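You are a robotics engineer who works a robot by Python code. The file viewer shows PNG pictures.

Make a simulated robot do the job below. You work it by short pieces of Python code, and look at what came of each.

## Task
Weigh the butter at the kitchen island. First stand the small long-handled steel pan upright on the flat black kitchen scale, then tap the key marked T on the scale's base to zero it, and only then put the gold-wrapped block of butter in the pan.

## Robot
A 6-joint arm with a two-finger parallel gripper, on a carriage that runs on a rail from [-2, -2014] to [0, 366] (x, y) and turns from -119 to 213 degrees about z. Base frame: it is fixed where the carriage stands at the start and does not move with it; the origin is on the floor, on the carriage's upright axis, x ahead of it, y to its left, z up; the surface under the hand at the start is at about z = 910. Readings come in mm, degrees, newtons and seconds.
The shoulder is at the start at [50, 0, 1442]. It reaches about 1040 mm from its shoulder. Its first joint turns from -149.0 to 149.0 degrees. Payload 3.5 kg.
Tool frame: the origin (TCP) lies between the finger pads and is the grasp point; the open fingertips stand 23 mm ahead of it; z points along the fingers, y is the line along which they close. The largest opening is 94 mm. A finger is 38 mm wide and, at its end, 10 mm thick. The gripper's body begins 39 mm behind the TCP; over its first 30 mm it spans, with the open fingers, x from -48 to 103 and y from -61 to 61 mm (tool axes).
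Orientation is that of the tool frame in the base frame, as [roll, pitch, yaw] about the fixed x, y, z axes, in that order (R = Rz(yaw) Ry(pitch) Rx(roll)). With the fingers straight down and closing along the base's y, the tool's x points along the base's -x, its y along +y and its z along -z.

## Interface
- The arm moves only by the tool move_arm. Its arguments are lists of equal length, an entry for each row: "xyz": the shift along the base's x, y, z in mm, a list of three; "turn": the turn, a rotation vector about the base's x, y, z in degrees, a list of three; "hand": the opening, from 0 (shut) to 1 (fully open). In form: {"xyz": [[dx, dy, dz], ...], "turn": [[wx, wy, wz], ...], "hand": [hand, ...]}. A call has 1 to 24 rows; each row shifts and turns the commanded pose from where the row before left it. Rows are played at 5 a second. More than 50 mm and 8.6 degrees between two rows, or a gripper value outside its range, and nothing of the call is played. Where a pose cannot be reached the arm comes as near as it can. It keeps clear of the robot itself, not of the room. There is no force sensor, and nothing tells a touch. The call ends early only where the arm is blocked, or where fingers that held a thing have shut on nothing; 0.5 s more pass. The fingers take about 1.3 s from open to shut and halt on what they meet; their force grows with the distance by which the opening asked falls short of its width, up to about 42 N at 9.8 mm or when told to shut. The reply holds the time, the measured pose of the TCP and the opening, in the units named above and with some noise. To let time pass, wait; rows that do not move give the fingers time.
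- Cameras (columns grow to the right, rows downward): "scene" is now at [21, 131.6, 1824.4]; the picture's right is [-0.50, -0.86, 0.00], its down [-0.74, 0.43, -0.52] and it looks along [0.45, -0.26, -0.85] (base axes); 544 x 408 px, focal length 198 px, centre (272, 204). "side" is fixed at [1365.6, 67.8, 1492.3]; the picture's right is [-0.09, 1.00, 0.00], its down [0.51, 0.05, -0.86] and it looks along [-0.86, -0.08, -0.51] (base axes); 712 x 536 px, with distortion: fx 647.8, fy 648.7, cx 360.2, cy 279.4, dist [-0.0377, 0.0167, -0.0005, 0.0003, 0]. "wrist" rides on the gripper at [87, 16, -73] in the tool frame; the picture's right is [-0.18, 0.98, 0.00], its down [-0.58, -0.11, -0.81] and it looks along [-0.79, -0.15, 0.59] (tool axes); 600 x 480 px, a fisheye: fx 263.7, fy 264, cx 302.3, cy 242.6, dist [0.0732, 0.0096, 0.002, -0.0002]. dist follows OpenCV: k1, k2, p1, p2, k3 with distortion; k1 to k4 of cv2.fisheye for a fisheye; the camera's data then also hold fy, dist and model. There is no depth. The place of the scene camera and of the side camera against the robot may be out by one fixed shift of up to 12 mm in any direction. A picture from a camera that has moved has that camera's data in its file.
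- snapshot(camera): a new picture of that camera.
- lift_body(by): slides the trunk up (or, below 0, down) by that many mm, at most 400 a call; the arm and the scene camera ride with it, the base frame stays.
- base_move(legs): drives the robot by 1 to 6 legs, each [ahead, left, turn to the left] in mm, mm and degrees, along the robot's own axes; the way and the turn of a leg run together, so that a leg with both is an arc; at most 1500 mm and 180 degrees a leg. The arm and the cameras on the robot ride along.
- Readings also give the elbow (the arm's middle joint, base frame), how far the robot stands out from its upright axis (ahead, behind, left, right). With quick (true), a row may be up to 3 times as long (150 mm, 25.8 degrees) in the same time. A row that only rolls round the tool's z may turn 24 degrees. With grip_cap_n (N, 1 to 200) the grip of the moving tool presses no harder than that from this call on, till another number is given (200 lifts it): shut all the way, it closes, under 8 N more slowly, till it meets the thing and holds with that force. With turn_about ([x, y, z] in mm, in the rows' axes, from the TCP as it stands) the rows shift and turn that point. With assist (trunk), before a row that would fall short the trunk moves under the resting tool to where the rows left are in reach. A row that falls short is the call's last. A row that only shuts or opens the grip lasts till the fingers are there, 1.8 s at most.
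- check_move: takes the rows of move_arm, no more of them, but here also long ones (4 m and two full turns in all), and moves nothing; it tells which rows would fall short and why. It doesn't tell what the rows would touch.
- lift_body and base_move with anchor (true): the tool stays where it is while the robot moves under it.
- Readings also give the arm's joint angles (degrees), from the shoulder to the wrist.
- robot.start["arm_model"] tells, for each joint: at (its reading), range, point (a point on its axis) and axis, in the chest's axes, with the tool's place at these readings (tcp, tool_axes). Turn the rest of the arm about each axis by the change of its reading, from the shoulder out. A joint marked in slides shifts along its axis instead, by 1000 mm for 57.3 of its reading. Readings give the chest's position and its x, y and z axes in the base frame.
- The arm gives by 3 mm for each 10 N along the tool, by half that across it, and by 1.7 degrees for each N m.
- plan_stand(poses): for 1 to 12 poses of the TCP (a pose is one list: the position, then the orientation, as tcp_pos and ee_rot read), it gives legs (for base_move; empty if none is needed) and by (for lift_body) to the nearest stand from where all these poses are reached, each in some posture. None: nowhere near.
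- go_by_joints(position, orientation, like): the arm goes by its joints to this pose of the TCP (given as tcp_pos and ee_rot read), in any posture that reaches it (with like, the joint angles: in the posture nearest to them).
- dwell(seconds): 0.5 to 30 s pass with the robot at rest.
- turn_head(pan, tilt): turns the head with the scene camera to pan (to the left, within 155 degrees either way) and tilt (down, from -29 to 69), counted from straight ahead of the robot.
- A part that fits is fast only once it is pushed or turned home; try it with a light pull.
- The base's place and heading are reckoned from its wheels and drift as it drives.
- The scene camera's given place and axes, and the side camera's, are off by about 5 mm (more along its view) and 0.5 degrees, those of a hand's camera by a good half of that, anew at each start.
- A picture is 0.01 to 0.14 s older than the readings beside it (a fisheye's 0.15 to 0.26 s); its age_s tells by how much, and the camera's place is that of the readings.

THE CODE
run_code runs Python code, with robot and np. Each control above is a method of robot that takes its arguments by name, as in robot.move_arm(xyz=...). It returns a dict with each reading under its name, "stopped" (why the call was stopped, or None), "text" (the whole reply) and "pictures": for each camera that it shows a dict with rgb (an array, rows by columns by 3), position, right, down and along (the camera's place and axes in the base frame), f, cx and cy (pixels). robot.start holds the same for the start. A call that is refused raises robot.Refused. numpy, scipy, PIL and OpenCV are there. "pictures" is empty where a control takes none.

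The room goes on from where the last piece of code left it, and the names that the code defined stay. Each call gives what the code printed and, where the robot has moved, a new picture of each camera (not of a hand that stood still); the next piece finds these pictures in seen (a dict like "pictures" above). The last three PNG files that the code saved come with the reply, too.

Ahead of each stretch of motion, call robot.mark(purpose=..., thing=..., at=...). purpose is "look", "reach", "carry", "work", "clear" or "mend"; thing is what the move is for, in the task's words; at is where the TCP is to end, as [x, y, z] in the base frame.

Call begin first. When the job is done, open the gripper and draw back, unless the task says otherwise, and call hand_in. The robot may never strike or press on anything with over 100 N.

Request:
begin()

```text
The code runs in /workdir/runs/start0.
time_s: 0.0
tcp_pos: [431.5, -425.1, 1270.3]
ee_rot: [-180.0, 0.1, -180.0]
gripper_width: 93.9
joint angles: [48.1, 0.0, 4.9, 4.9, 0.0, -90.0, -48.1]
elbow: [363.0, -349.2, 1442.1]
trunk travel left (down, up): [-967.0, 3.0]
robot x, y, heading: [1.9, -3.0, -0.2]
stands out: [483.0, 219.0, 576.0, 2224.0]
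chest position: [-0.5, -0.7, 1442.8]
chest axes: [[1.0, 0.0, 0.0], [0.0, 1.0, 0.0], [0.0, 0.0, 1.0]]
head pan, tilt: [-30.2, 58.6]
at 0 s; pictures: scene, wrist, side
```

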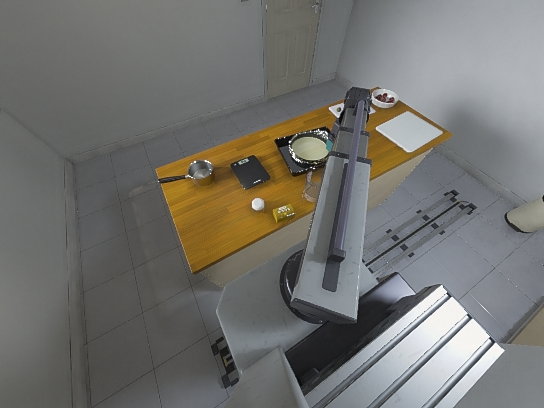

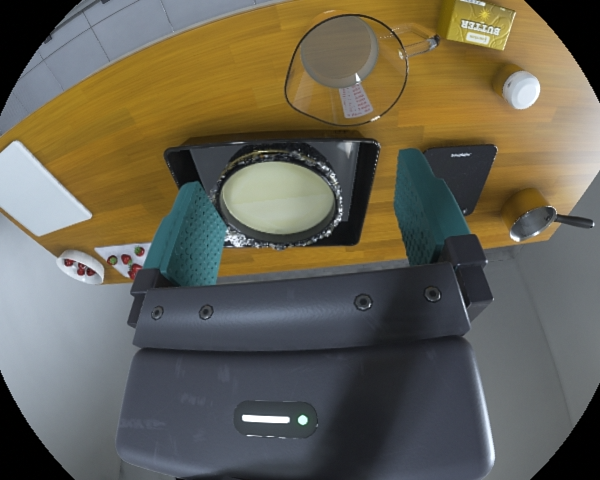

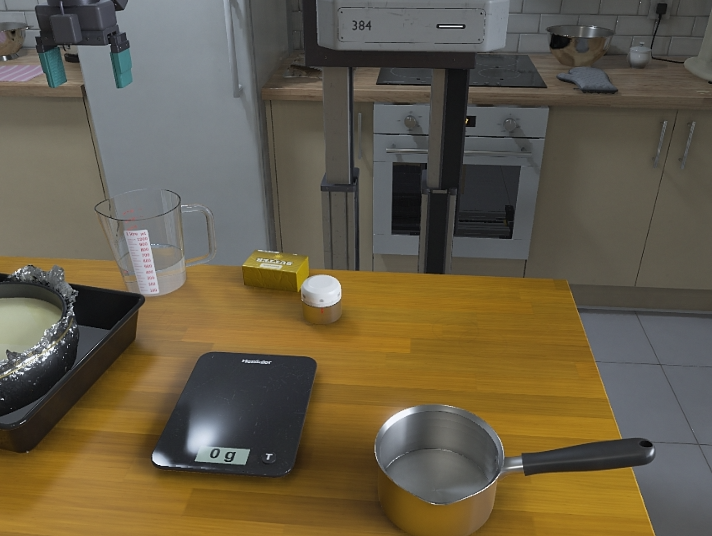

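```python
import cv2
from PIL import Image
st=robot.start
for k,v in st.items():
    if k not in('pictures','text'): print(k,v)
for c,p in st['pictures'].items():
    print(c,{k:v for k,v in p.items() if k!='rgb'})
def crop(p,x0,y0,x1,y1,s,name,grid=None):
    im=p['rgb'] if isinstance(p,dict) else p
    c=cv2.resize(np.asarray(im)[y0:y1,x0:x1].astype(np.uint8),None,fx=s,fy=s,interpolation=cv2.INTER_CUBIC)
    if grid:
        for x in range((x0//grid+1)*grid,x1,grid):
            X=int((x-x0+.5)*s); cv2.line(c,(X,0),(X,8),(0,255,255),1); cv2.putText(c,str(x),(X-12,20),0,.4,(0,255,255),1)
        for y in range((y0//grid+1)*grid,y1,grid):
            Y=int((y-y0+.5)*s); cv2.line(c,(0,Y),(8,Y),(0,255,255),1); cv2.putText(c,str(y),(10,Y+4),0,.4,(0,255,255),1)
    Image.fromarray(c).save(name)
P0=st['pictures']
crop(P0['side'],130,230,680,536,2,'a.png',20)
crop(P0['scene'],145,135,335,240,6,'b.png',10)
crop(P0['wrist'],400,0,600,260,4,'c.png',10)
```

```text
stopped None
time_s 0.0
tcp_pos [431.5, -425.1, 1270.3]
ee_rot [-180.0, 0.1, -180.0]
gripper_width 93.9
joint angles [48.1, 0.0, 4.9, 4.9, 0.0, -90.0, -48.1]
elbow [363.0, -349.2, 1442.1]
trunk travel left (down, up) [-967.0, 3.0]
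robot x, y, heading [1.9, -3.0, -0.2]
stands out [483.0, 219.0, 576.0, 2224.0]
chest position [-0.5, -0.7, 1442.8]
chest axes [[1.0, 0.0, 0.0], [0.0, 1.0, 0.0], [0.0, 0.0, 1.0]]
head pan, tilt [-30.2, 58.6]
arm_model {'at': [48.06, 0.0, 4.88, 4.88, 0.0, -90.0, -48.06], 'range': [[-147.0, 147.0], [0.0, 0.0], [0.0, 14.0], [0.0, 14.0], [-164.0, 164.0], [-115.0, 115.0], [-172.0, 172.0]], 'point': [[50.0, 0.0, -110.0], [50.0, 0.0, 0.0], [294.0, -271.6, 0.0], [364.3, -349.9, 0.0], [364.3, -349.9, 0.0], [431.1, -424.3, 0.0], [431.1, -424.3, -65.0]], 'axis': [[0.0, 0.0, -1.0], [0.0, 0.0, 0.0], [0.6683, -0.7439, 0.0], [0.6683, -0.7439, 0.0], [0.6683, -0.7439, 0.0], [-0.7439, -0.6683, 0.0001], [-0.0001, 0.0, -1.0]], 'slides': [False, False, True, True, False, False, False], 'tcp': [431.1, -424.3, -172.0], 'tool_axes': [[-1.0, 0.0, 0.0001], [0.0, 1.0, 0.0], [-0.0001, 0.0, -1.0]]}
scene {'position': array([  21. ,  131.6, 1824.4]), 'right': array([-0.5037, -0.8639,  0.    ]), 'down': array([-0.7376,  0.43  , -0.5206]), 'along': array([ 0.4498, -0.2622, -0.8538]), 'f': 197.5, 'cx': 272.0, 'cy': 204.0, 'age_s': 0.035}
wrist {'position': array([ 344.5, -407.5, 1343.3]), 'right': array([1.842e-01, 9.829e-01, 2.000e-04]), 'down': array([ 0.5808, -0.109 ,  0.8067]), 'along': array([ 0.793 , -0.1485, -0.591 ]), 'f': 263.7, 'cx': 302.3, 'cy': 242.6, 'fy': 264.0, 'dist': array([ 0.0732,  0.0096,  0.002 , -0.0002]), 'model': 'fisheye', 'age_s': 0.231}
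side {'position': array([1365.6,   67.8, 1492.3]), 'right': array([-0.0897,  0.996 ,  0.    ]), 'down': array([ 0.5087,  0.0458, -0.8597]), 'along': array([-0.8562, -0.0771, -0.5108]), 'f': 647.8, 'cx': 360.2, 'cy': 279.4, 'fy': 648.7, 'dist': array([-0.0377,  0.0167, -0.0005,  0.0003,  0.    ]), 'model': 'radial', 'age_s': 0.024}
at 0 s; pictures: a.png, b.png, c.png
```

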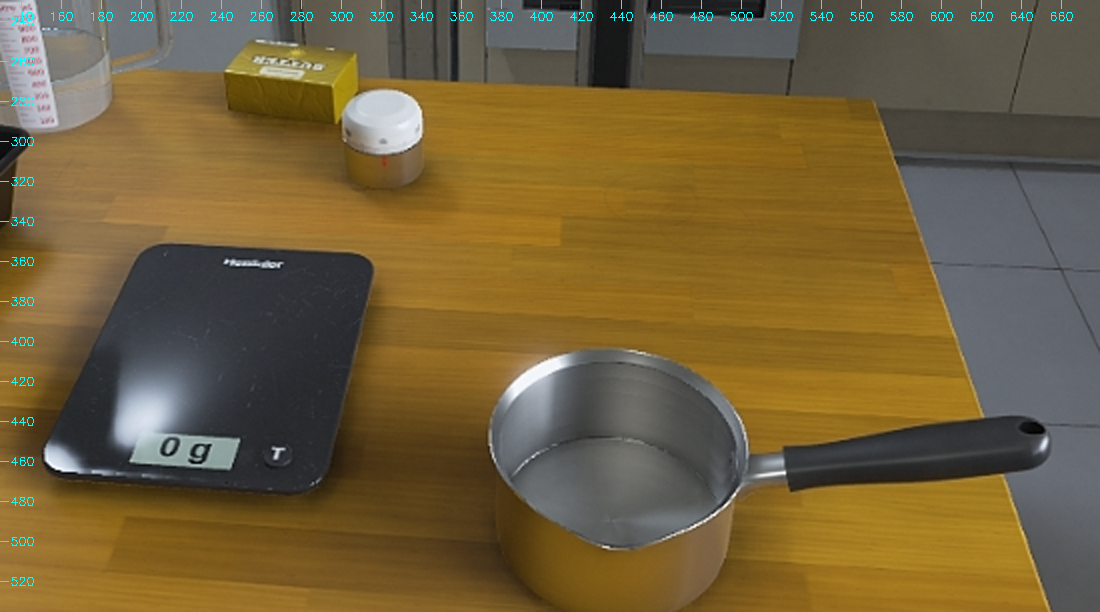

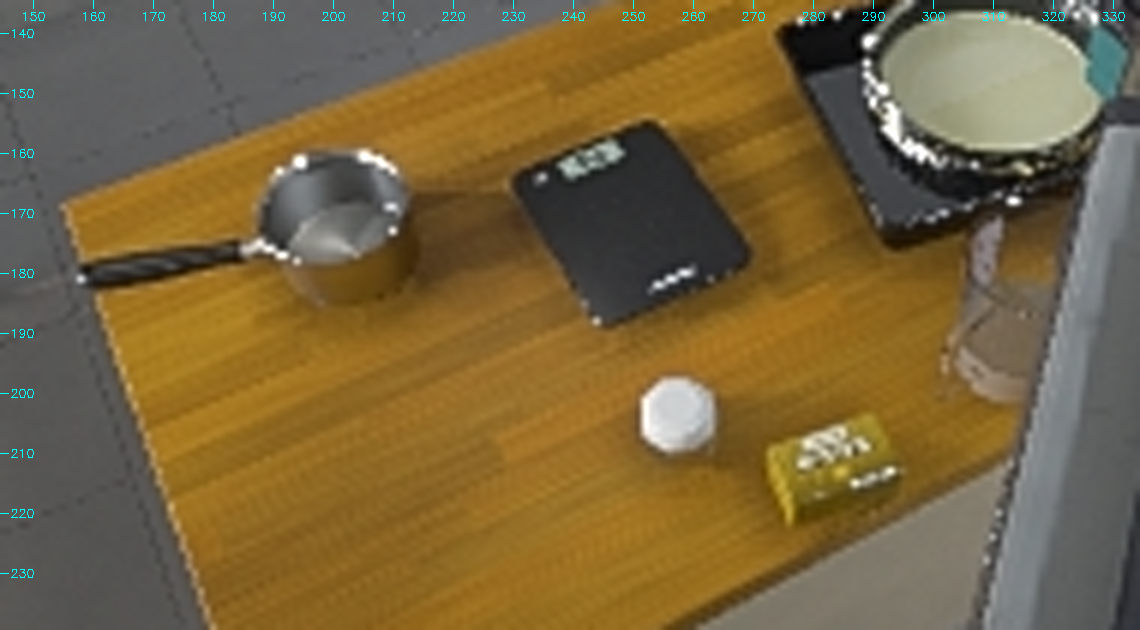

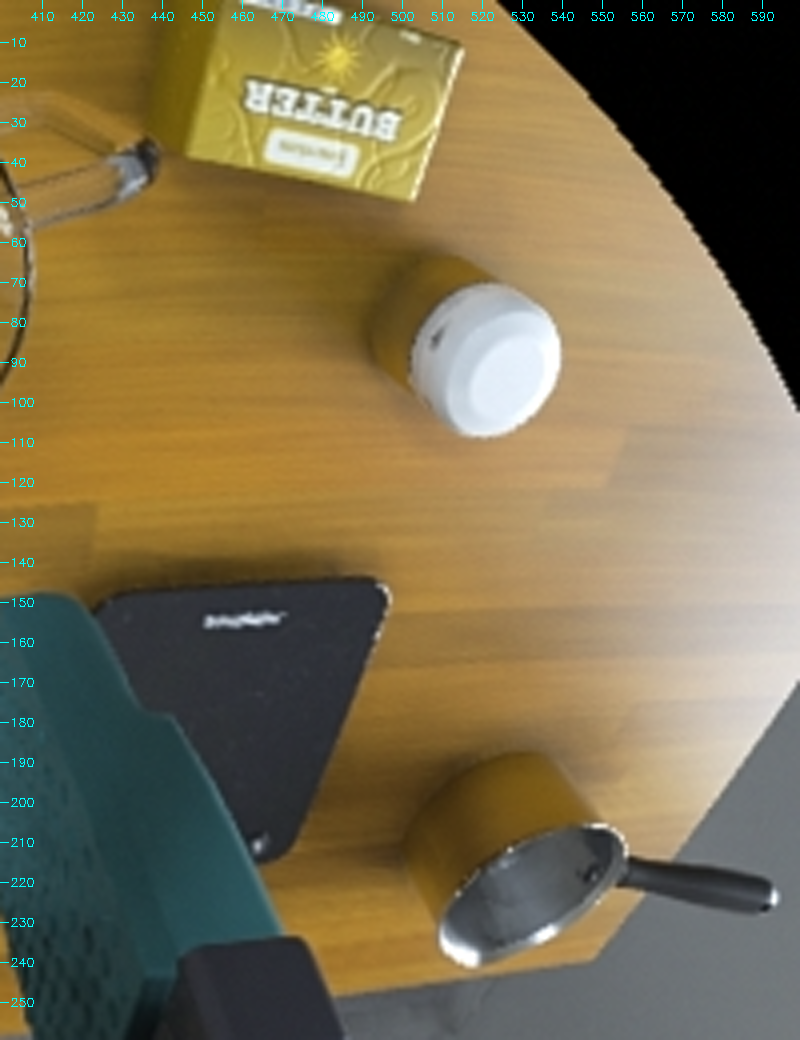

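```python
def K(p): return np.array([[p['f'],0,p['cx']],[0,p.get('fy',p['f']),p['cy']],[0,0,1.]])
def Rc(p): return np.array([p['right'],p['down'],p['along']]).T
def ray(p,uv):
    uv=np.array(uv,float).reshape(1,1,2)
    if p.get('model')=='fisheye': n=cv2.fisheye.undistortPoints(uv,K(p),np.array(p['dist'],float)).ravel()
    elif 'dist' in p: n=cv2.undistortPoints(uv,K(p),np.array(p['dist'],float)).ravel()
    else: n=(uv.ravel()-[p['cx'],p['cy']])/p['f']
    d=Rc(p)@np.array([n[0],n[1],1]); return np.array(p['position'],float),d/np.linalg.norm(d)
def onz(p,uv,z):
    o,d=ray(p,uv); return o+d*(z-o[2])/d[2]
def tri(*obs):
    A=np.zeros((3,3));b=np.zeros(3);L=[]
    for p,uv in obs:
        o,d=ray(p,uv);M=np.eye(3)-np.outer(d,d);A+=M;b+=M@o;L.append((o,M))
    x=np.linalg.solve(A,b);return x.round(1),[round(float(np.linalg.norm(M@(x-o))),1) for o,M in L]
def proj(p,X):
    X=np.array(X,float).reshape(-1,3); c=(X-p['position'])@Rc(p)
    if p.get('model')=='fisheye':
        r=np.hypot(c[:,0],c[:,1]);th=np.arctan2(r,c[:,2]);k=p['dist'];td=th*(1+k[0]*th**2+k[1]*th**4+k[2]*th**6+k[3]*th**8)
        return np.c_[p['cx']+p['f']*td*c[:,0]/r,p['cy']+p['fy']*td*c[:,1]/r]
    return cv2.projectPoints(c,np.zeros(3),np.zeros(3),K(p),np.array(p.get('dist',np.zeros(5)),float))[0].reshape(-1,2)
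def avg(cam,n=6):
    L=[robot.snapshot(camera=cam)['pictures'][cam] for i in range(n)]
    p=dict(L[-1]); p['rgb']=np.mean([l['rgb'].astype(float) for l in L],0).round().astype(np.uint8)
    for k in('position','right','down','along'): p[k]=np.mean([l[k] for l in L],0)
    return p
S0=avg('side');C0=avg('scene');W0=avg('wrist')
crop(S0,360,390,670,536,4,'a.png',10)
crop(S0,140,335,330,490,6,'b.png',10)
crop(S0,180,195,360,335,6,'c.png',10)
print(W0['position'],C0['position'])
```

```text
[ 344.5 -407.5 1343.3] [  21.   131.6 1824.4]
at 0 s; pictures: a.png, b.png, c.png
```

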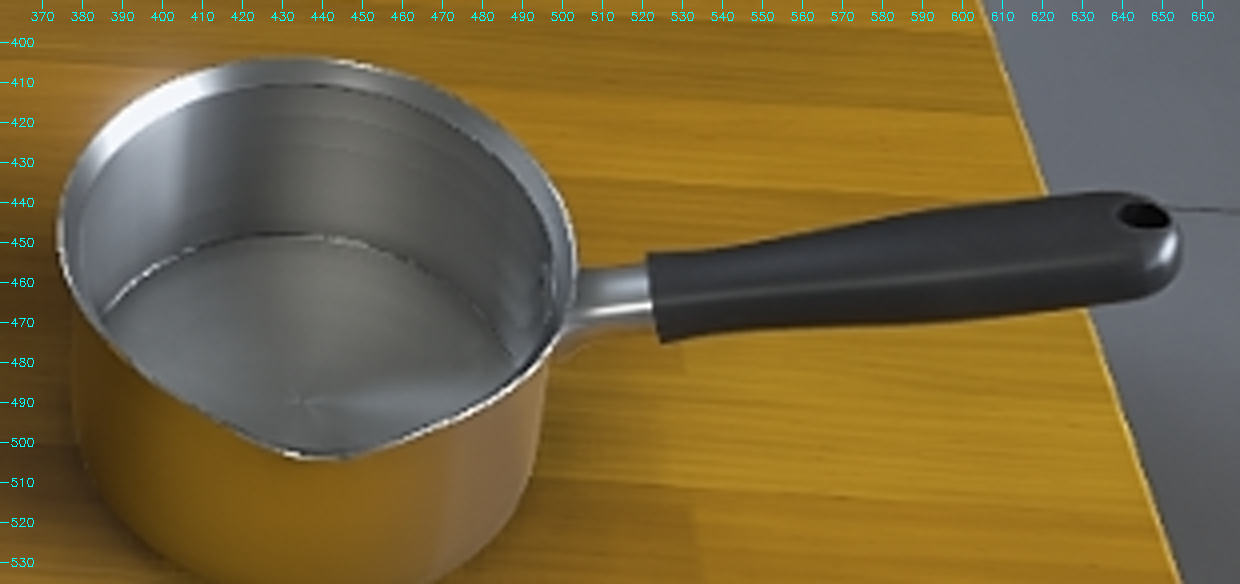

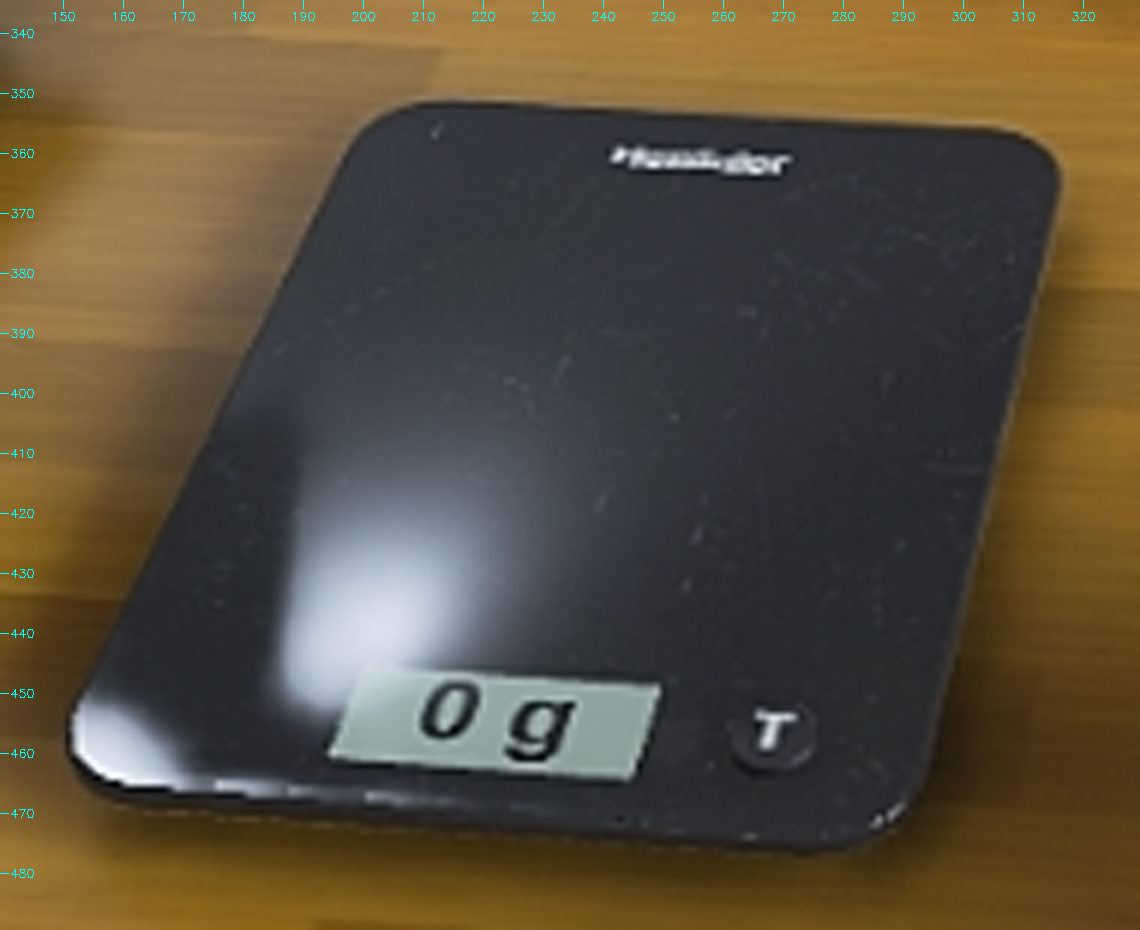

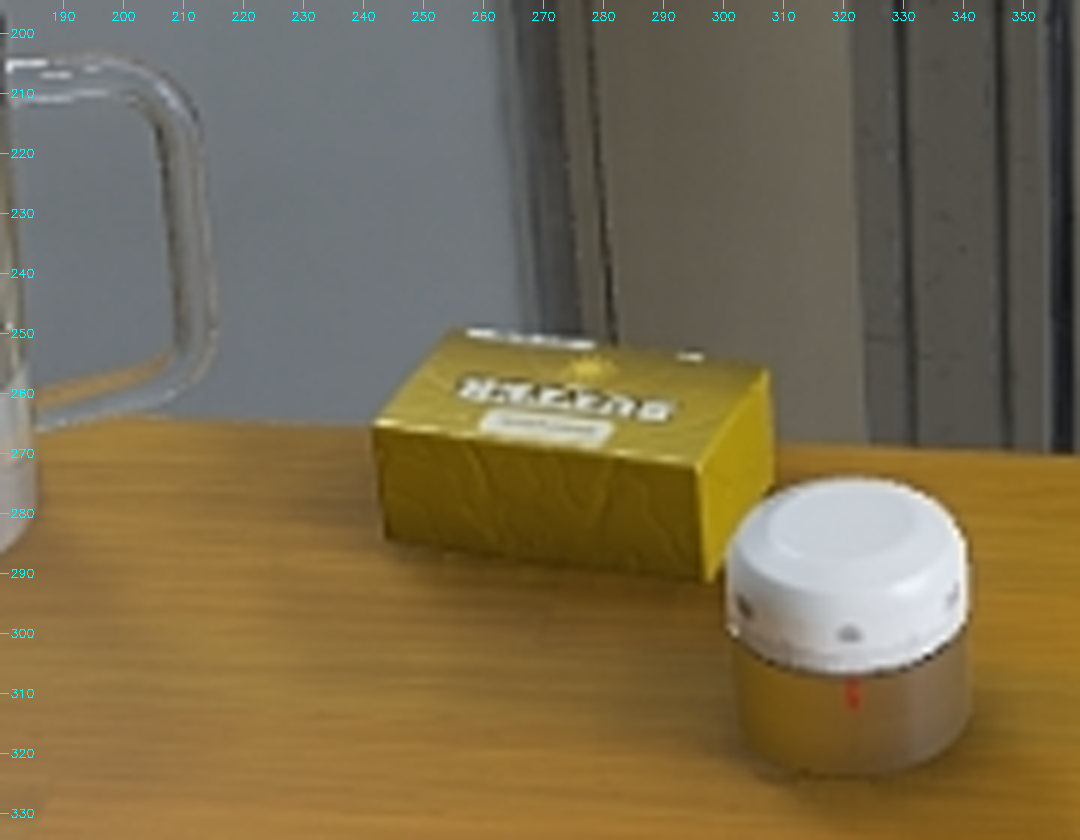

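```python
np.set_printoptions(precision=1,suppress=True)
F={'T':((268.3,455.8),(234.7,164),(464,210.8)),
'logo':((256.3,361.3),(256.6,181),(460,154.3)),
'hole':((645.5,443),(160,181),(590.5,224.5)),
'hbase':((523,463),(184.5,176),(555.5,217.5)),
'b+x+y':((296.2,272),(272.3,209),(503,49.5)),
'b+x-y':((241.8,265),(290,203.6),(446.3,38.7)),
'b-x+y':((307.5,256),(276,219),(515.3,12)),
'sun':((277.8,255.8),(284.7,213.3),(483.5,14)),
'timer':((321.5,282),(257.3,203.3),(526,93)),
}
for k,(s,c,w) in F.items():
    print(k,'all',tri((S0,s),(C0,c),(W0,w)),'SW',tri((S0,s),(W0,w)),'SC',tri((S0,s),(C0,c)))
print('corner',tri((S0,(566.5,279.5)),(C0,(192.5,272))))
print('corner2',tri((W0,(548,239)),(C0,(155,168.5))))
print('butter bottom',onz(S0,(297.5,291.5),910),onz(S0,(243.7,284.3),910))
print('pan bottom center',onz(S0,(434.5,490),912))
crop(C0,150,145,280,200,9,'a.png',10)
crop(W0,490,175,600,255,10,'b.png',10)
```

```text
T all (array([841.1, -88.9, 934.9]), [3.0, 3.8, 4.3]) SW (array([838.1, -89.4, 932.5]), [2.6, 2.6]) SC (array([842.2, -87.1, 938.8]), [1.5, 1.5])
logo all (array([ 665.6, -144.4,  931.7]), [4.0, 2.1, 4.6]) SW (array([ 663.7, -145.1,  930.7]), [4.0, 4.0]) SC (array([ 665.5, -141.7,  934.8]), [1.3, 1.3])
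hole all (array([ 863.3,  313.4, 1008.6]), [4.9, 1.8, 5.9]) SW (array([ 862.2,  313.2, 1007.6]), [5.3, 5.3]) SC (array([ 862. ,  314.4, 1012.7]), [1.0, 1.0])
hbase all (array([863.7, 195.6, 972.6]), [2.3, 4.6, 5.4]) SW (array([860.3, 195.3, 969.7]), [2.6, 2.6]) SC (array([865.2, 196. , 977.4]), [0.3, 0.3])
b+x+y all (array([ 452.6, -123.4,  952.9]), [3.7, 1.5, 4.3]) SW (array([ 451.6, -124.3,  952.8]), [3.9, 3.9]) SC (array([ 452. , -121.1,  955.9]), [0.4, 0.4])
b+x-y all (array([ 436.8, -219.5,  952.6]), [3.7, 1.8, 4.8]) SW (array([ 437.6, -220.2,  953.9]), [4.1, 4.1]) SC (array([ 434.6, -217.1,  954.4]), [0.0, 0.0])
b-x+y all (array([ 395.8, -112.7,  951.2]), [4.3, 2.8, 5.3]) SW (array([ 395.5, -114.7,  952.3]), [4.5, 4.5]) SC (array([ 394.5, -110. ,  954.8]), [1.1, 1.1])
sun all (array([ 401.3, -165.3,  952.7]), [4.6, 1.5, 5.5]) SW (array([ 401.6, -166.2,  953.6]), [5.0, 5.0]) SC (array([ 399.4, -162.4,  955.7]), [0.2, 0.2])
timer all (array([513.1, -71.2, 970.8]), [4.5, 3.0, 5.9]) SW (array([513.3, -73.3, 972.3]), [4.9, 4.9]) SC (array([510.3, -68.6, 973.8]), [1.1, 1.1])
corner (array([371.1, 337.8, 917.7]), [1.1, 1.1])
corner2 (array([1073.6,  339.2,  909.5]), [4.9, 4.9])
butter bottom [ 439.4 -123.1  910. ] [ 424.4 -220.5  910. ]
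pan bottom center [851.8 106.3 912. ]
at 0 s; pictures: a.png, b.png
```

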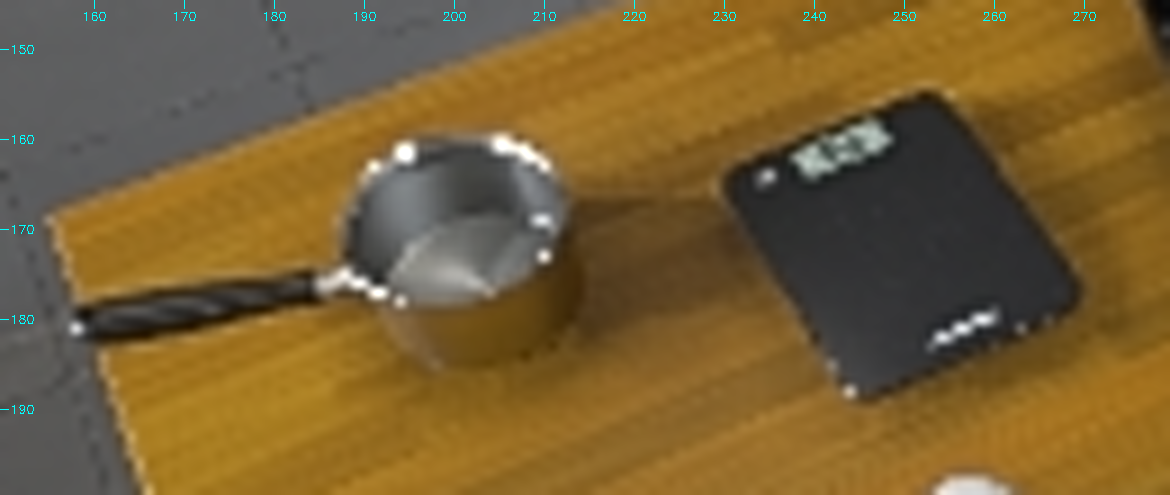

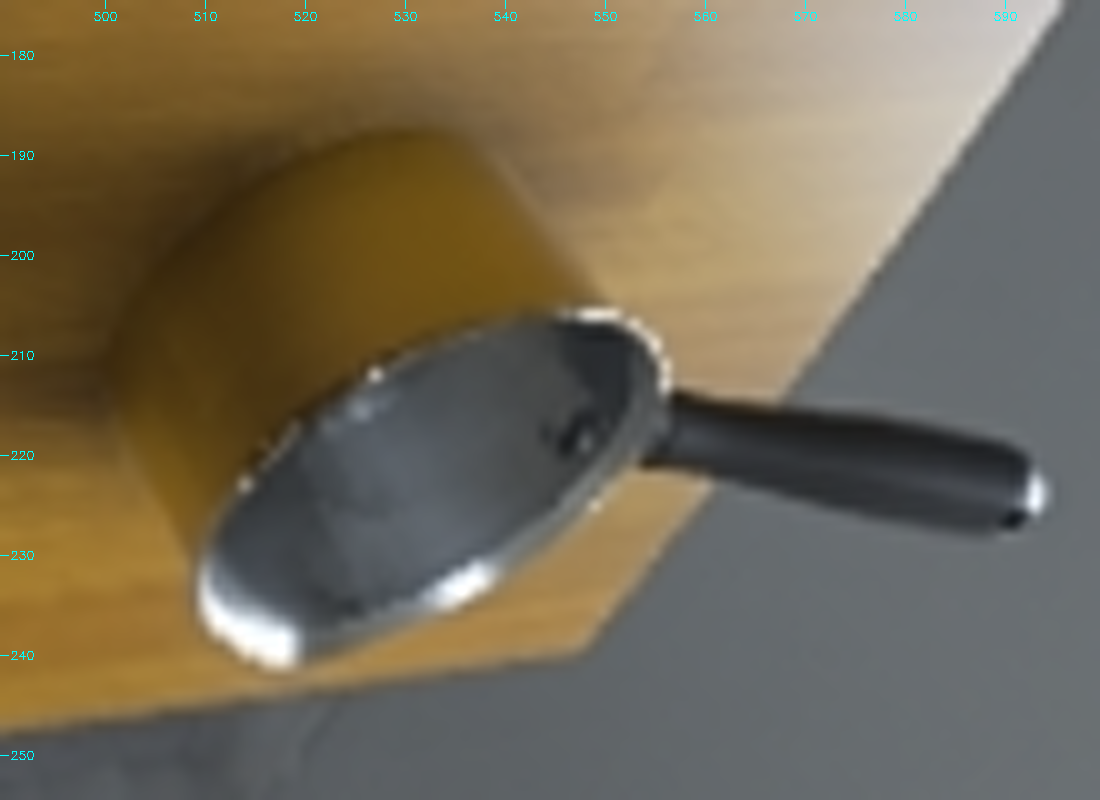

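```python
from scipy.spatial.transform import Rotation as Rot, Slerp
for uv in [(210,351),(305,356),(316,365),(294,466),(280,475),(162,466),(152,455),(198,357),(268.3,455.8),(261,456),(275.5,456),(200,445),(249.5,448.5),(245,464.3),(194,460)]:
    print(uv,onz(S0,uv,936))
rim=[(373.5,447),(380,426),(400,409.5),(432,403.5),(460,407),(485,421),(499,438),(503.5,455),(498,475),(485,489),(385,473),(400,488)]
for z in (985,990,995,1000):
    Q=np.array([onz(S0,u,z) for u in rim]);A=np.c_[2*Q[:,:2],np.ones(len(Q))];s=np.linalg.lstsq(A,(Q[:,:2]**2).sum(1),rcond=None)[0]
    r=np.sqrt(s[2]+s[0]**2+s[1]**2);print(z,s[:2],r,proj(C0,[s[0],s[1],z]),proj(W0,[s[0],s[1],z]))
print(onz(S0,(434.5,490),919))
print('jug handle',tri((S0,(208,211)),(W0,(434,41))), 'timer', onz(S0,(300.5,297),950),onz(S0,(341,295),950))
def Rdown(yaw): return Rot.from_euler('xyz',[180,0,180+yaw],degrees=True)
for pos,yaw in [((862,225,975),90),((862,225,975),-90),((730,-10,995),80),((840,-89,950),0),((840,-89,950),90),((417,-167,935),80),((417,-167,935),-100)]:
    print(pos,yaw,robot.plan_stand(poses=[list(pos)+list(Rdown(yaw).as_euler('xyz',degrees=True))])['text'])
```

```text
(210, 351) [ 650.4 -210.9  936. ]
(305, 356) [649.4 -74.5 936. ]
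(316, 365) [668.1 -56.1 936. ]
(294, 466) [852.5 -53.9 936. ]
(280, 475) [867.1 -67.2 936. ]
(162, 466) [ 866.9 -203.6  936. ]
(152, 455) [ 851.6 -221.1  936. ]
(198, 357) [ 665.6 -223.7  936. ]
(268.3, 455.8) [839.9 -86.3 936. ]
(261, 456) [841.  -94.6 936. ]
(275.5, 456) [839.4 -77.9 936. ]
(200, 445) [ 830.6 -170.2  936. ]
(249.5, 448.5) [ 830.6 -110.6  936. ]
(245, 464.3) [ 855.2 -110.   936. ]
(194, 460) [ 854.4 -170.   936. ]
985 [857.4 105.8] 69.58941685398011 [[200.3 169.7]] [[534.7 224.3]]
990 [862.4 105.4] 68.90353653804964 [[199.8 168.5]] [[534.6 227. ]]
995 [867.4 105. ] 68.21765622212315 [[199.3 167.2]] [[534.4 229.8]]
1000 [872.4 104.7] 67.5317759061933 [[198.8 166. ]] [[534.3 232.5]]
[858.  105.9 919. ]
jug handle (array([ 418.1, -274.9, 1042.2]), [5.1, 5.1]) timer [ 518.7 -102.5  950. ] [507.2 -39.9 950. ]
(862, 225, 975) 90 legs: None
by: None
(862, 225, 975) -90 legs: None
by: None
(730, -10, 995) 80 legs: None
by: None
(840, -89, 950) 0 legs: None
by: None
(840, -89, 950) 90 legs: None
by: None
(417, -167, 935) 80 legs: None
by: None
(417, -167, 935) -100 legs: None
by: None
at 0 s; pictures: scene, wrist, side
```

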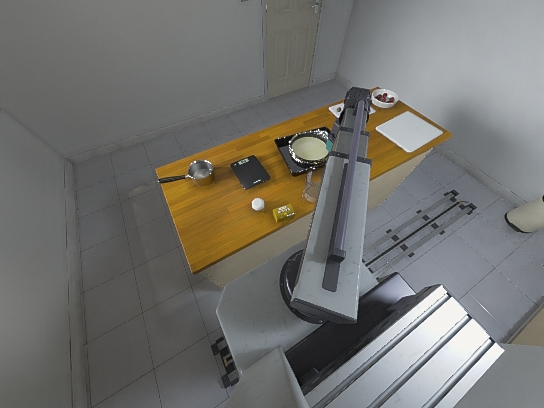

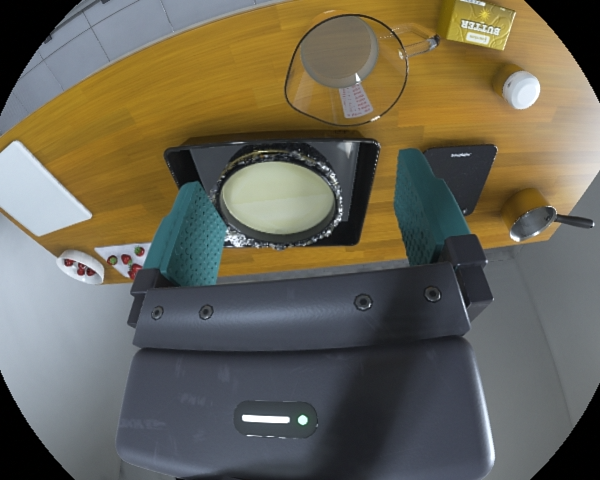

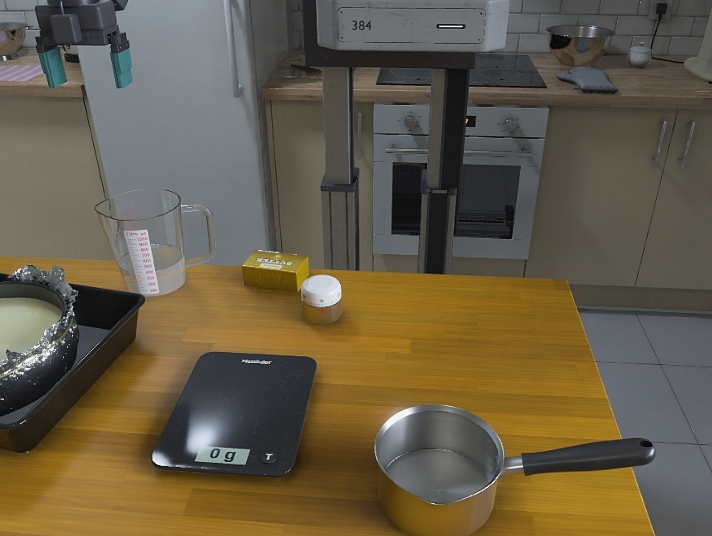

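```python
cur=np.array(st['tcp_pos'])
def chk(xyz,turn):
    try:
        r=robot.check_move(xyz=[list(map(float,x)) for x in xyz],turn=[list(map(float,t)) for t in turn],hand=[1]*len(xyz))
        print(r['text'])
    except robot.Refused as e: print('REF',e)
chk([[0,0,-30]],[[0,0,0]])
chk([[0,0,-100]],[[0,0,0]])
chk([[0,0,-300]],[[0,0,0]])
chk([np.array([862,225,1270])-cur],[[0,0,90]])
chk([np.array([862,225,1270])-cur],[[0,0,-90]])
chk([np.array([862,225,1270])-cur,[0,0,-295]],[[0,0,-90],[0,0,0]])
chk([np.array([417,-167,1270])-cur],[[0,0,80]])
chk([np.array([417,-167,1270])-cur],[[0,0,-100]])
print(robot.plan_stand(poses=[[862,225,1270,180,0,90]]))
print(robot.plan_stand(poses=[[862,225,1100,180,0,90]]))
```

```text
would fall short: row 1 (row 1: the arm can't take that pose from this posture; short by 30.0 mm and 0.0 degrees; no clear posture reaches the last pose from here; with assist the robot looks for a place from which the rows are in reach)
would fall short: row 1 (row 1: the arm can't take that pose from this posture; short by 100.0 mm and 0.0 degrees; the last pose is in reach with the trunk moved by -100.0 mm; with assist the robot looks for a place from which the rows are in reach)
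would fall short: row 1 (row 1: the arm can't take that pose from this posture; short by 300.0 mm and 0.0 degrees; the last pose is in reach with the trunk moved by -300.0 mm; with assist the robot looks for a place from which the rows are in reach)
every row is in reach
every row is in reach
would fall short: row 2 (row 2: the arm is stretched; short by 294.0 mm and 0.0 degrees; no clear posture reaches the last pose from here; with assist the robot looks for a place from which the rows are in reach)
would fall short: row 1 (row 1: joint 2, 3 at its end (1 is at the shoulder); short by 8.0 mm and 2.0 degrees; no clear posture reaches the last pose from here; with assist the robot looks for a place from which the rows are in reach)
would fall short: row 1 (row 1: joint 2, 3 at its end (1 is at the shoulder); short by 8.0 mm and 3.0 degrees; no clear posture reaches the last pose from here; with assist the robot looks for a place from which the rows are in reach)
{'stopped': None, 'text': 'legs: [[0.2, 224.0, 0.0]]\nby: 0.0', 'legs': [[0.2, 224.0, 0.0]], 'by': 0.0, 'pictures': {}}
{'stopped': None, 'text': 'legs: None\nby: None', 'legs': None, 'by': None, 'pictures': {}}
at 0 s; pictures: scene, wrist, side
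```

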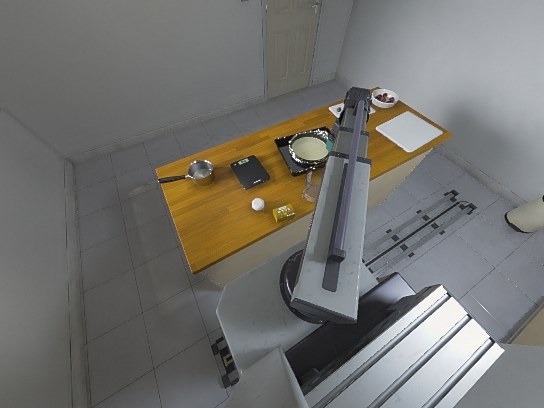

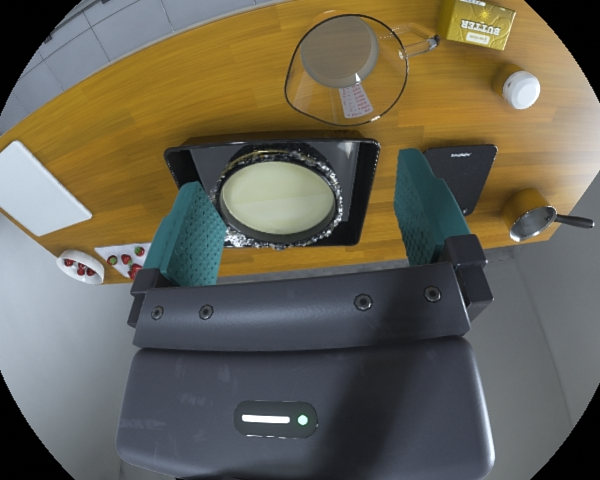

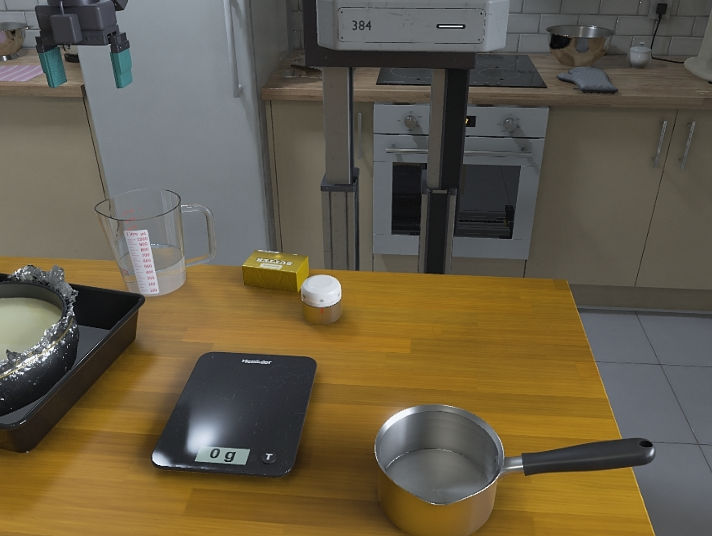

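```python
last=st
def show(r):
    global last
    last=r
    print({k:r[k] for k in ('stopped','time_s','tcp_pos','ee_rot','gripper_width','joint angles','robot x, y, heading','chest position') if k in r})
def rows(d,w,h0,h1=None,vmax=42,wmax=7.5,nmin=2):
    d=np.array(d,float);w=np.array(w,float)
    if h1 is None:h1=h0
    for n in range(nmin,25):
        k=np.minimum(np.minimum(np.arange(1,n+1),np.arange(n,0,-1))-.4,3.);k=k/k.sum()
        if k.max()*np.linalg.norm(d)<=vmax and k.max()*np.linalg.norm(w)<=wmax:break
    return dict(xyz=[(d*a).tolist() for a in k],turn=[(w*a).tolist() for a in k],hand=[float(np.clip(h0+(h1-h0)*c,0,1)) for c in np.cumsum(k)])
def Rnow(): return Rot.from_euler('xyz',last['ee_rot'],degrees=True)
robot.mark(purpose='reach',thing='small long-handled steel pan',at=[862,222,977])
show(robot.base_move(legs=[[0,120,0]]))
d=np.array([862,222,0.])-np.array(last['tcp_pos']);d[2]=0
w=(Rdown(-90)*Rnow().inv()).as_rotvec(degrees=True);w[:2]=0
R_=rows(d,w,1)
t=robot.check_move(**R_)['text'];print(t)
if t.startswith('every'): show(robot.move_arm(**R_))
```

```text
{'stopped': None, 'time_s': 1.9, 'tcp_pos': [432.2, -303.3, 1270.2], 'ee_rot': [-180.0, 0.1, -179.9], 'gripper_width': 93.9, 'joint angles': [48.1, 0.0, 4.9, 4.9, 0.0, -90.0, -48.1], 'robot x, y, heading': [-1.6, 120.1, 0.1], 'chest position': [1.1, 119.0, 1442.5]}
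every row is in reach
{'stopped': None, 'time_s': 6.1, 'tcp_pos': [862.9, 220.6, 1270.2], 'ee_rot': [-179.8, -0.1, 89.9], 'gripper_width': 93.9, 'joint angles': [-7.0, 0.0, 12.0, 12.0, 0.1, -90.1, 97.2], 'robot x, y, heading': [-1.6, 120.2, 0.1], 'chest position': [1.1, 118.9, 1442.5]}
at 6 s; pictures: scene, wrist, side
```

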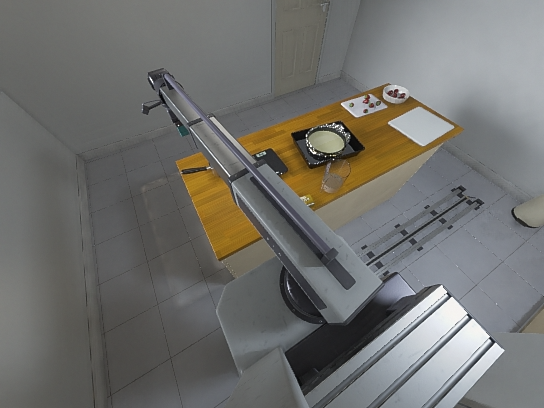

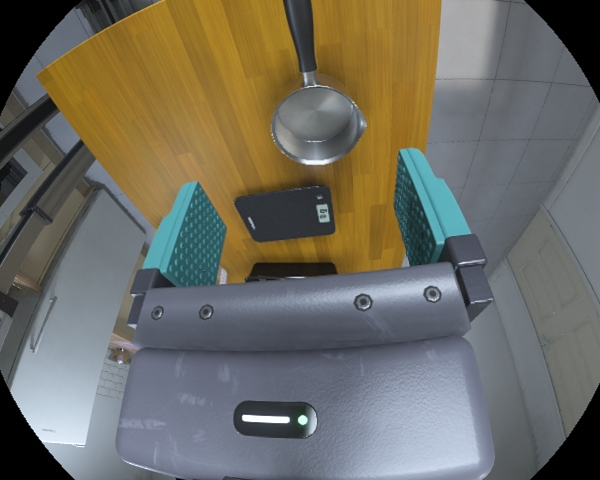

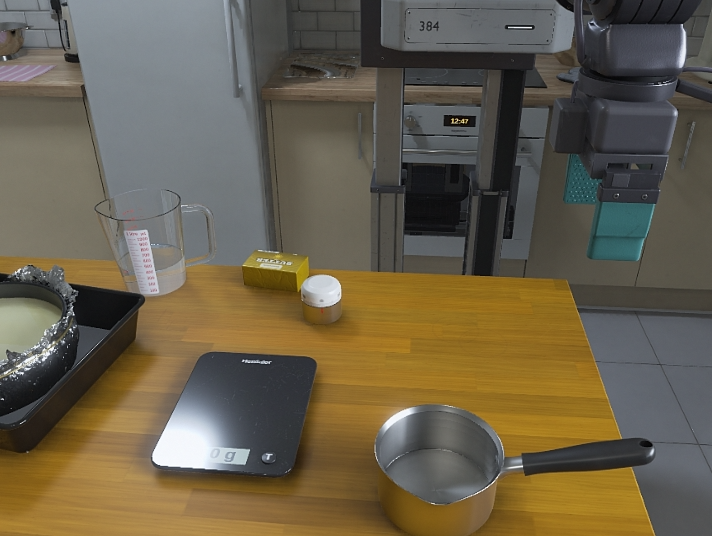

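```python
S1=avg('side');W1=avg('wrist');L1=last
crop(W1,220,0,390,255,5,'a.png',10)
crop(S1,530,0,712,280,4,'b.png',10)
def tool(r,pts): return np.array(r['tcp_pos'])+Rot.from_euler('xyz',r['ee_rot'],degrees=True).apply(pts)
for p in [(19,47,23),(-19,47,23),(19,57,23),(-19,57,23),(-19,-47,23)]:
    print(p,tool(L1,p),proj(S1,tool(L1,p)),proj(W1,tool(L1,p)))
print(W1['position'])
```

```text
(19, 47, 23) [ 909.9  239.6 1247.1] [[632.  262.5]] [[402.9 147.9]]
(-19, 47, 23) [ 909.8  201.6 1247. ] [[582.6 260.4]] [[396.5 207.5]]
(19, 57, 23) [ 919.9  239.5 1247. ] [[635.5 268.9]] [[424.7 146.1]]
(-19, 57, 23) [ 919.8  201.5 1247. ] [[585.2 266.7]] [[414.4 205.6]]
(-19, -47, 23) [ 815.8  201.7 1247.3] [[561.6 209.9]] [[230.4 227.8]]
[ 878.9  307.7 1343.1]
at 6 s; pictures: a.png, b.png
```

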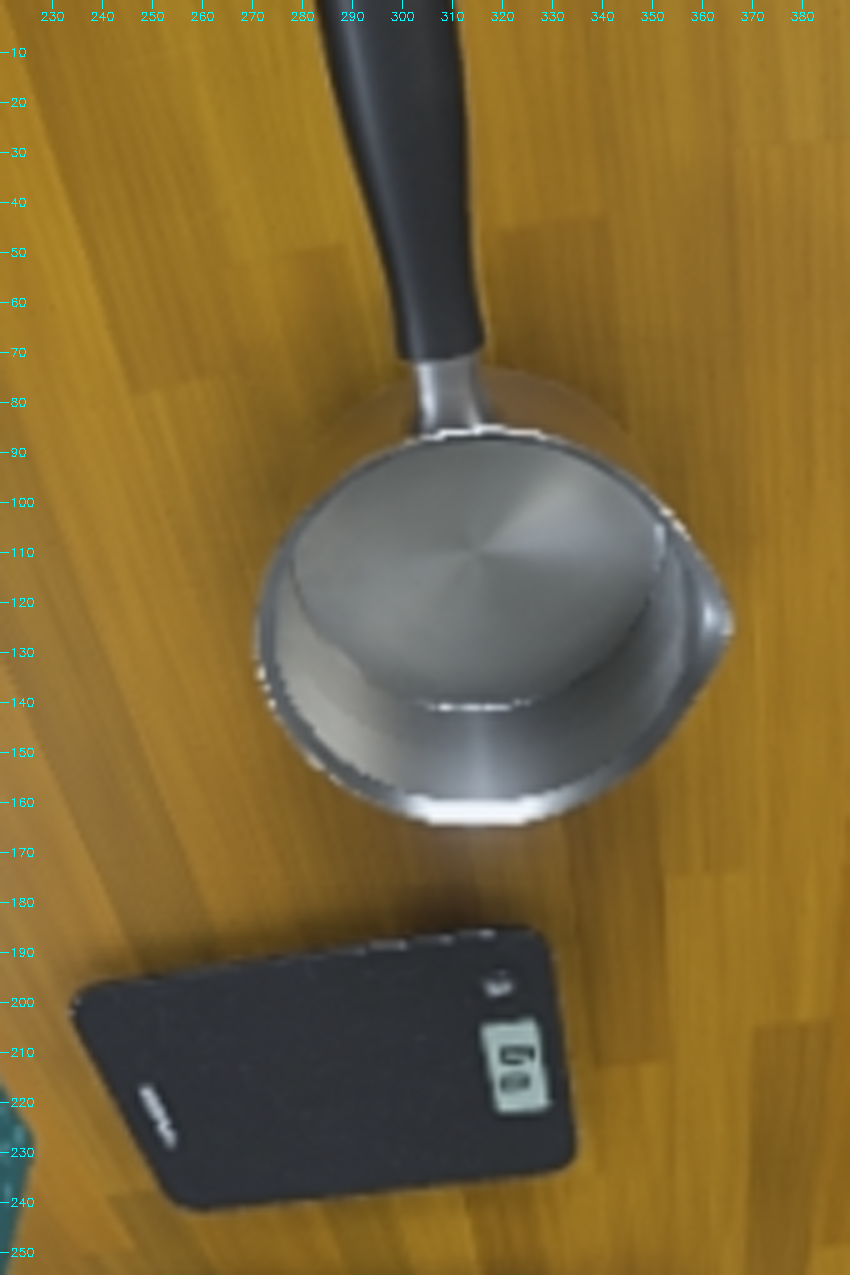

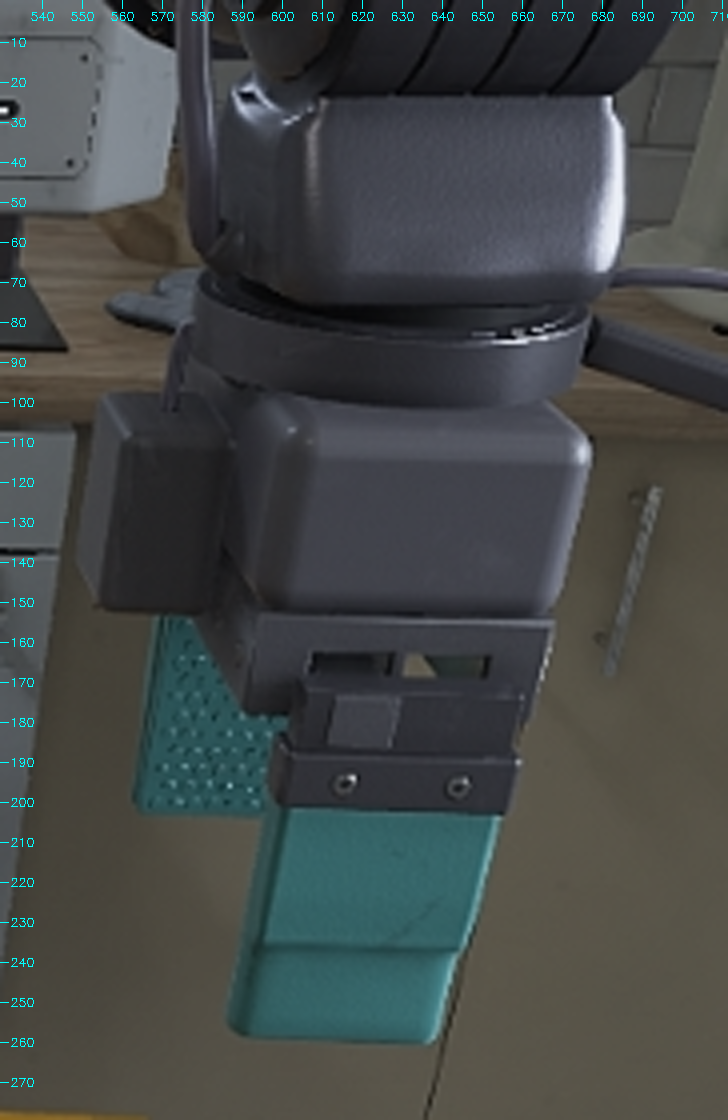

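```python
def fix(p,sh=(1,-2,-7)):
    q=dict(p);q['position']=np.array(p['position'])+sh;return q
Sx=fix(S0)
print('pan c',tri((Sx,(434.5,490)),(W1,(314.5,109.5))))
print('spout',tri((Sx,(441,504)),(W1,(366,125))))
print('hbase',tri((Sx,(522.5,463.5)),(W1,(307.7,70))))
print('T',tri((Sx,(268.3,455.8)),(W1,(319.3,197))),tri((Sx,(268.3,455.8)),(W1,(319.3,197)),(W0,(464,210.8))),tri((W1,(319.3,197)),(W0,(464,210.8))))
print('logo',tri((Sx,(256.3,361.3)),(W1,(251,222.7))),tri((W1,(251,222.7)),(W0,(460,154.3))))
print('disp',tri((Sx,(249.5,448.5)),(W1,(315.8,204.3))),tri((Sx,(194,460)),(W1,(329.5,221.3))))
for a,b,z in [((299.3,70),(316.3,68),970),((296,50),(314,50),977),((289.5,30),(313,30),984),((283,3),(311,3),992)]:
    print(onz(W1,a,z),onz(W1,b,z))
def onx(p,uv,x):
    o,d=ray(p,uv); return o+d*(x-o[0])/d[0]
for uv in [(523,463.5),(545,461.5),(570,458),(600,454.5),(640,451)]:print(uv,onx(Sx,uv,861))
```

```text
pan c (array([859.3, 104. , 912.2]), [0.2, 0.2])
spout (array([936.2, 103.4, 982.7]), [2.5, 2.5])
hbase (array([863.2, 192.7, 967.5]), [1.3, 1.3])
T (array([839.3, -88.9, 927.9]), [0.5, 0.5]) (array([840.6, -88.9, 929.2]), [0.8, 1.5, 1.8]) (array([840.3, -89.4, 929.5]), [1.6, 1.6])
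logo (array([ 664.2, -143.6,  926.7]), [1.0, 1.0]) (array([ 665.2, -146. ,  927.3]), [2.3, 2.3])
disp (array([ 827.7, -113.8,  924.8]), [0.2, 0.2]) (array([ 852.5, -173.6,  926.8]), [0.8, 0.8])
[851.6 194.4 970. ] [874.5 193.1 970. ]
[853.2 223.7 977. ] [875.5 219.6 977. ]
[851.  251.4 984. ] [878.6 246.1 984. ]
[851.  284.6 992. ] [881.6 278.6 992. ]
(523, 463.5) [861.  195.  964.2]
(545, 461.5) [861.  217.5 969.2]
(570, 458) [861.  242.5 976.5]
(600, 454.5) [861.  272.2 984.1]
(640, 451) [861.  311.5 992.4]
at 6 s; pictures: none, as the robot has not moved
```

```python
robot.mark(purpose='reach',thing='small long-handled steel pan',at=[863,221,974])
show(robot.lift_body(by=974-last['tcp_pos'][2]))
```

```text
{'stopped': None, 'time_s': 9.8, 'tcp_pos': [862.1, 220.2, 974.3], 'ee_rot': [-179.9, -0.1, 89.9], 'gripper_width': 93.9, 'joint angles': [-7.0, 0.0, 12.0, 12.0, 0.1, -90.1, 97.2], 'robot x, y, heading': [-1.6, 120.2, 0.1], 'chest position': [-0.4, 119.4, 1146.5]}
at 10 s; pictures: scene, wrist, side
```

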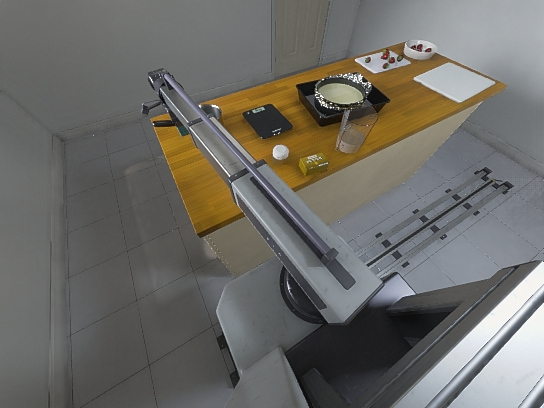

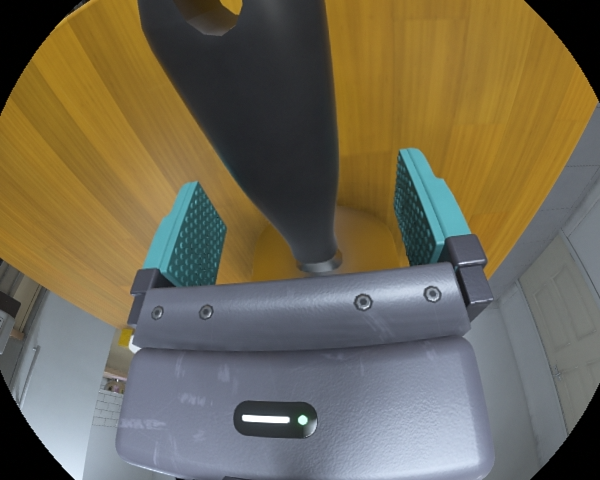

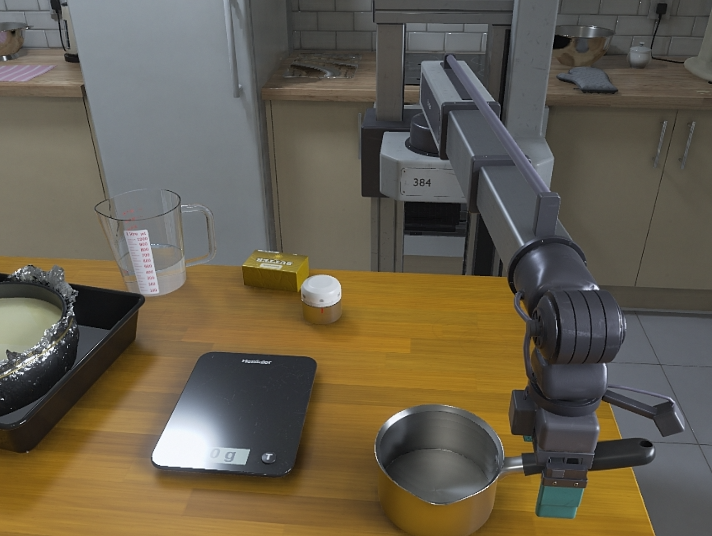

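```python
W2=avg('wrist');S2=avg('side');C2=avg('scene');L2=last
print('hole',tri((Sx,(645.5,443)),(W2,(207,5))))
for a,b,z in [((297,264),(337,255),967),((270,222),(335,215),973),((215,150),(338,140),981)]:
    print(onz(W2,a,z),onz(W2,b,z))
print('hbase top',tri((W2,(318,262)),(W1,(307.7,71.5))))
crop(S2,480,330,712,536,5,'a.png',10)
crop(C2,240,90,390,190,8,'b.png',10)
```

```text
hole (array([ 869. ,  308.9, 1012.7]), [1.5, 1.5])
[851.6 179.8 967. ] [875.4 184.9 967. ]
[849.1 225.3 973. ] [877.3 224.6 973. ]
[844.9 269.8 981. ] [881.5 265.7 981. ]
hbase top (array([863.9, 191.4, 974.3]), [1.4, 1.4])
at 10 s; pictures: a.png, b.png
```

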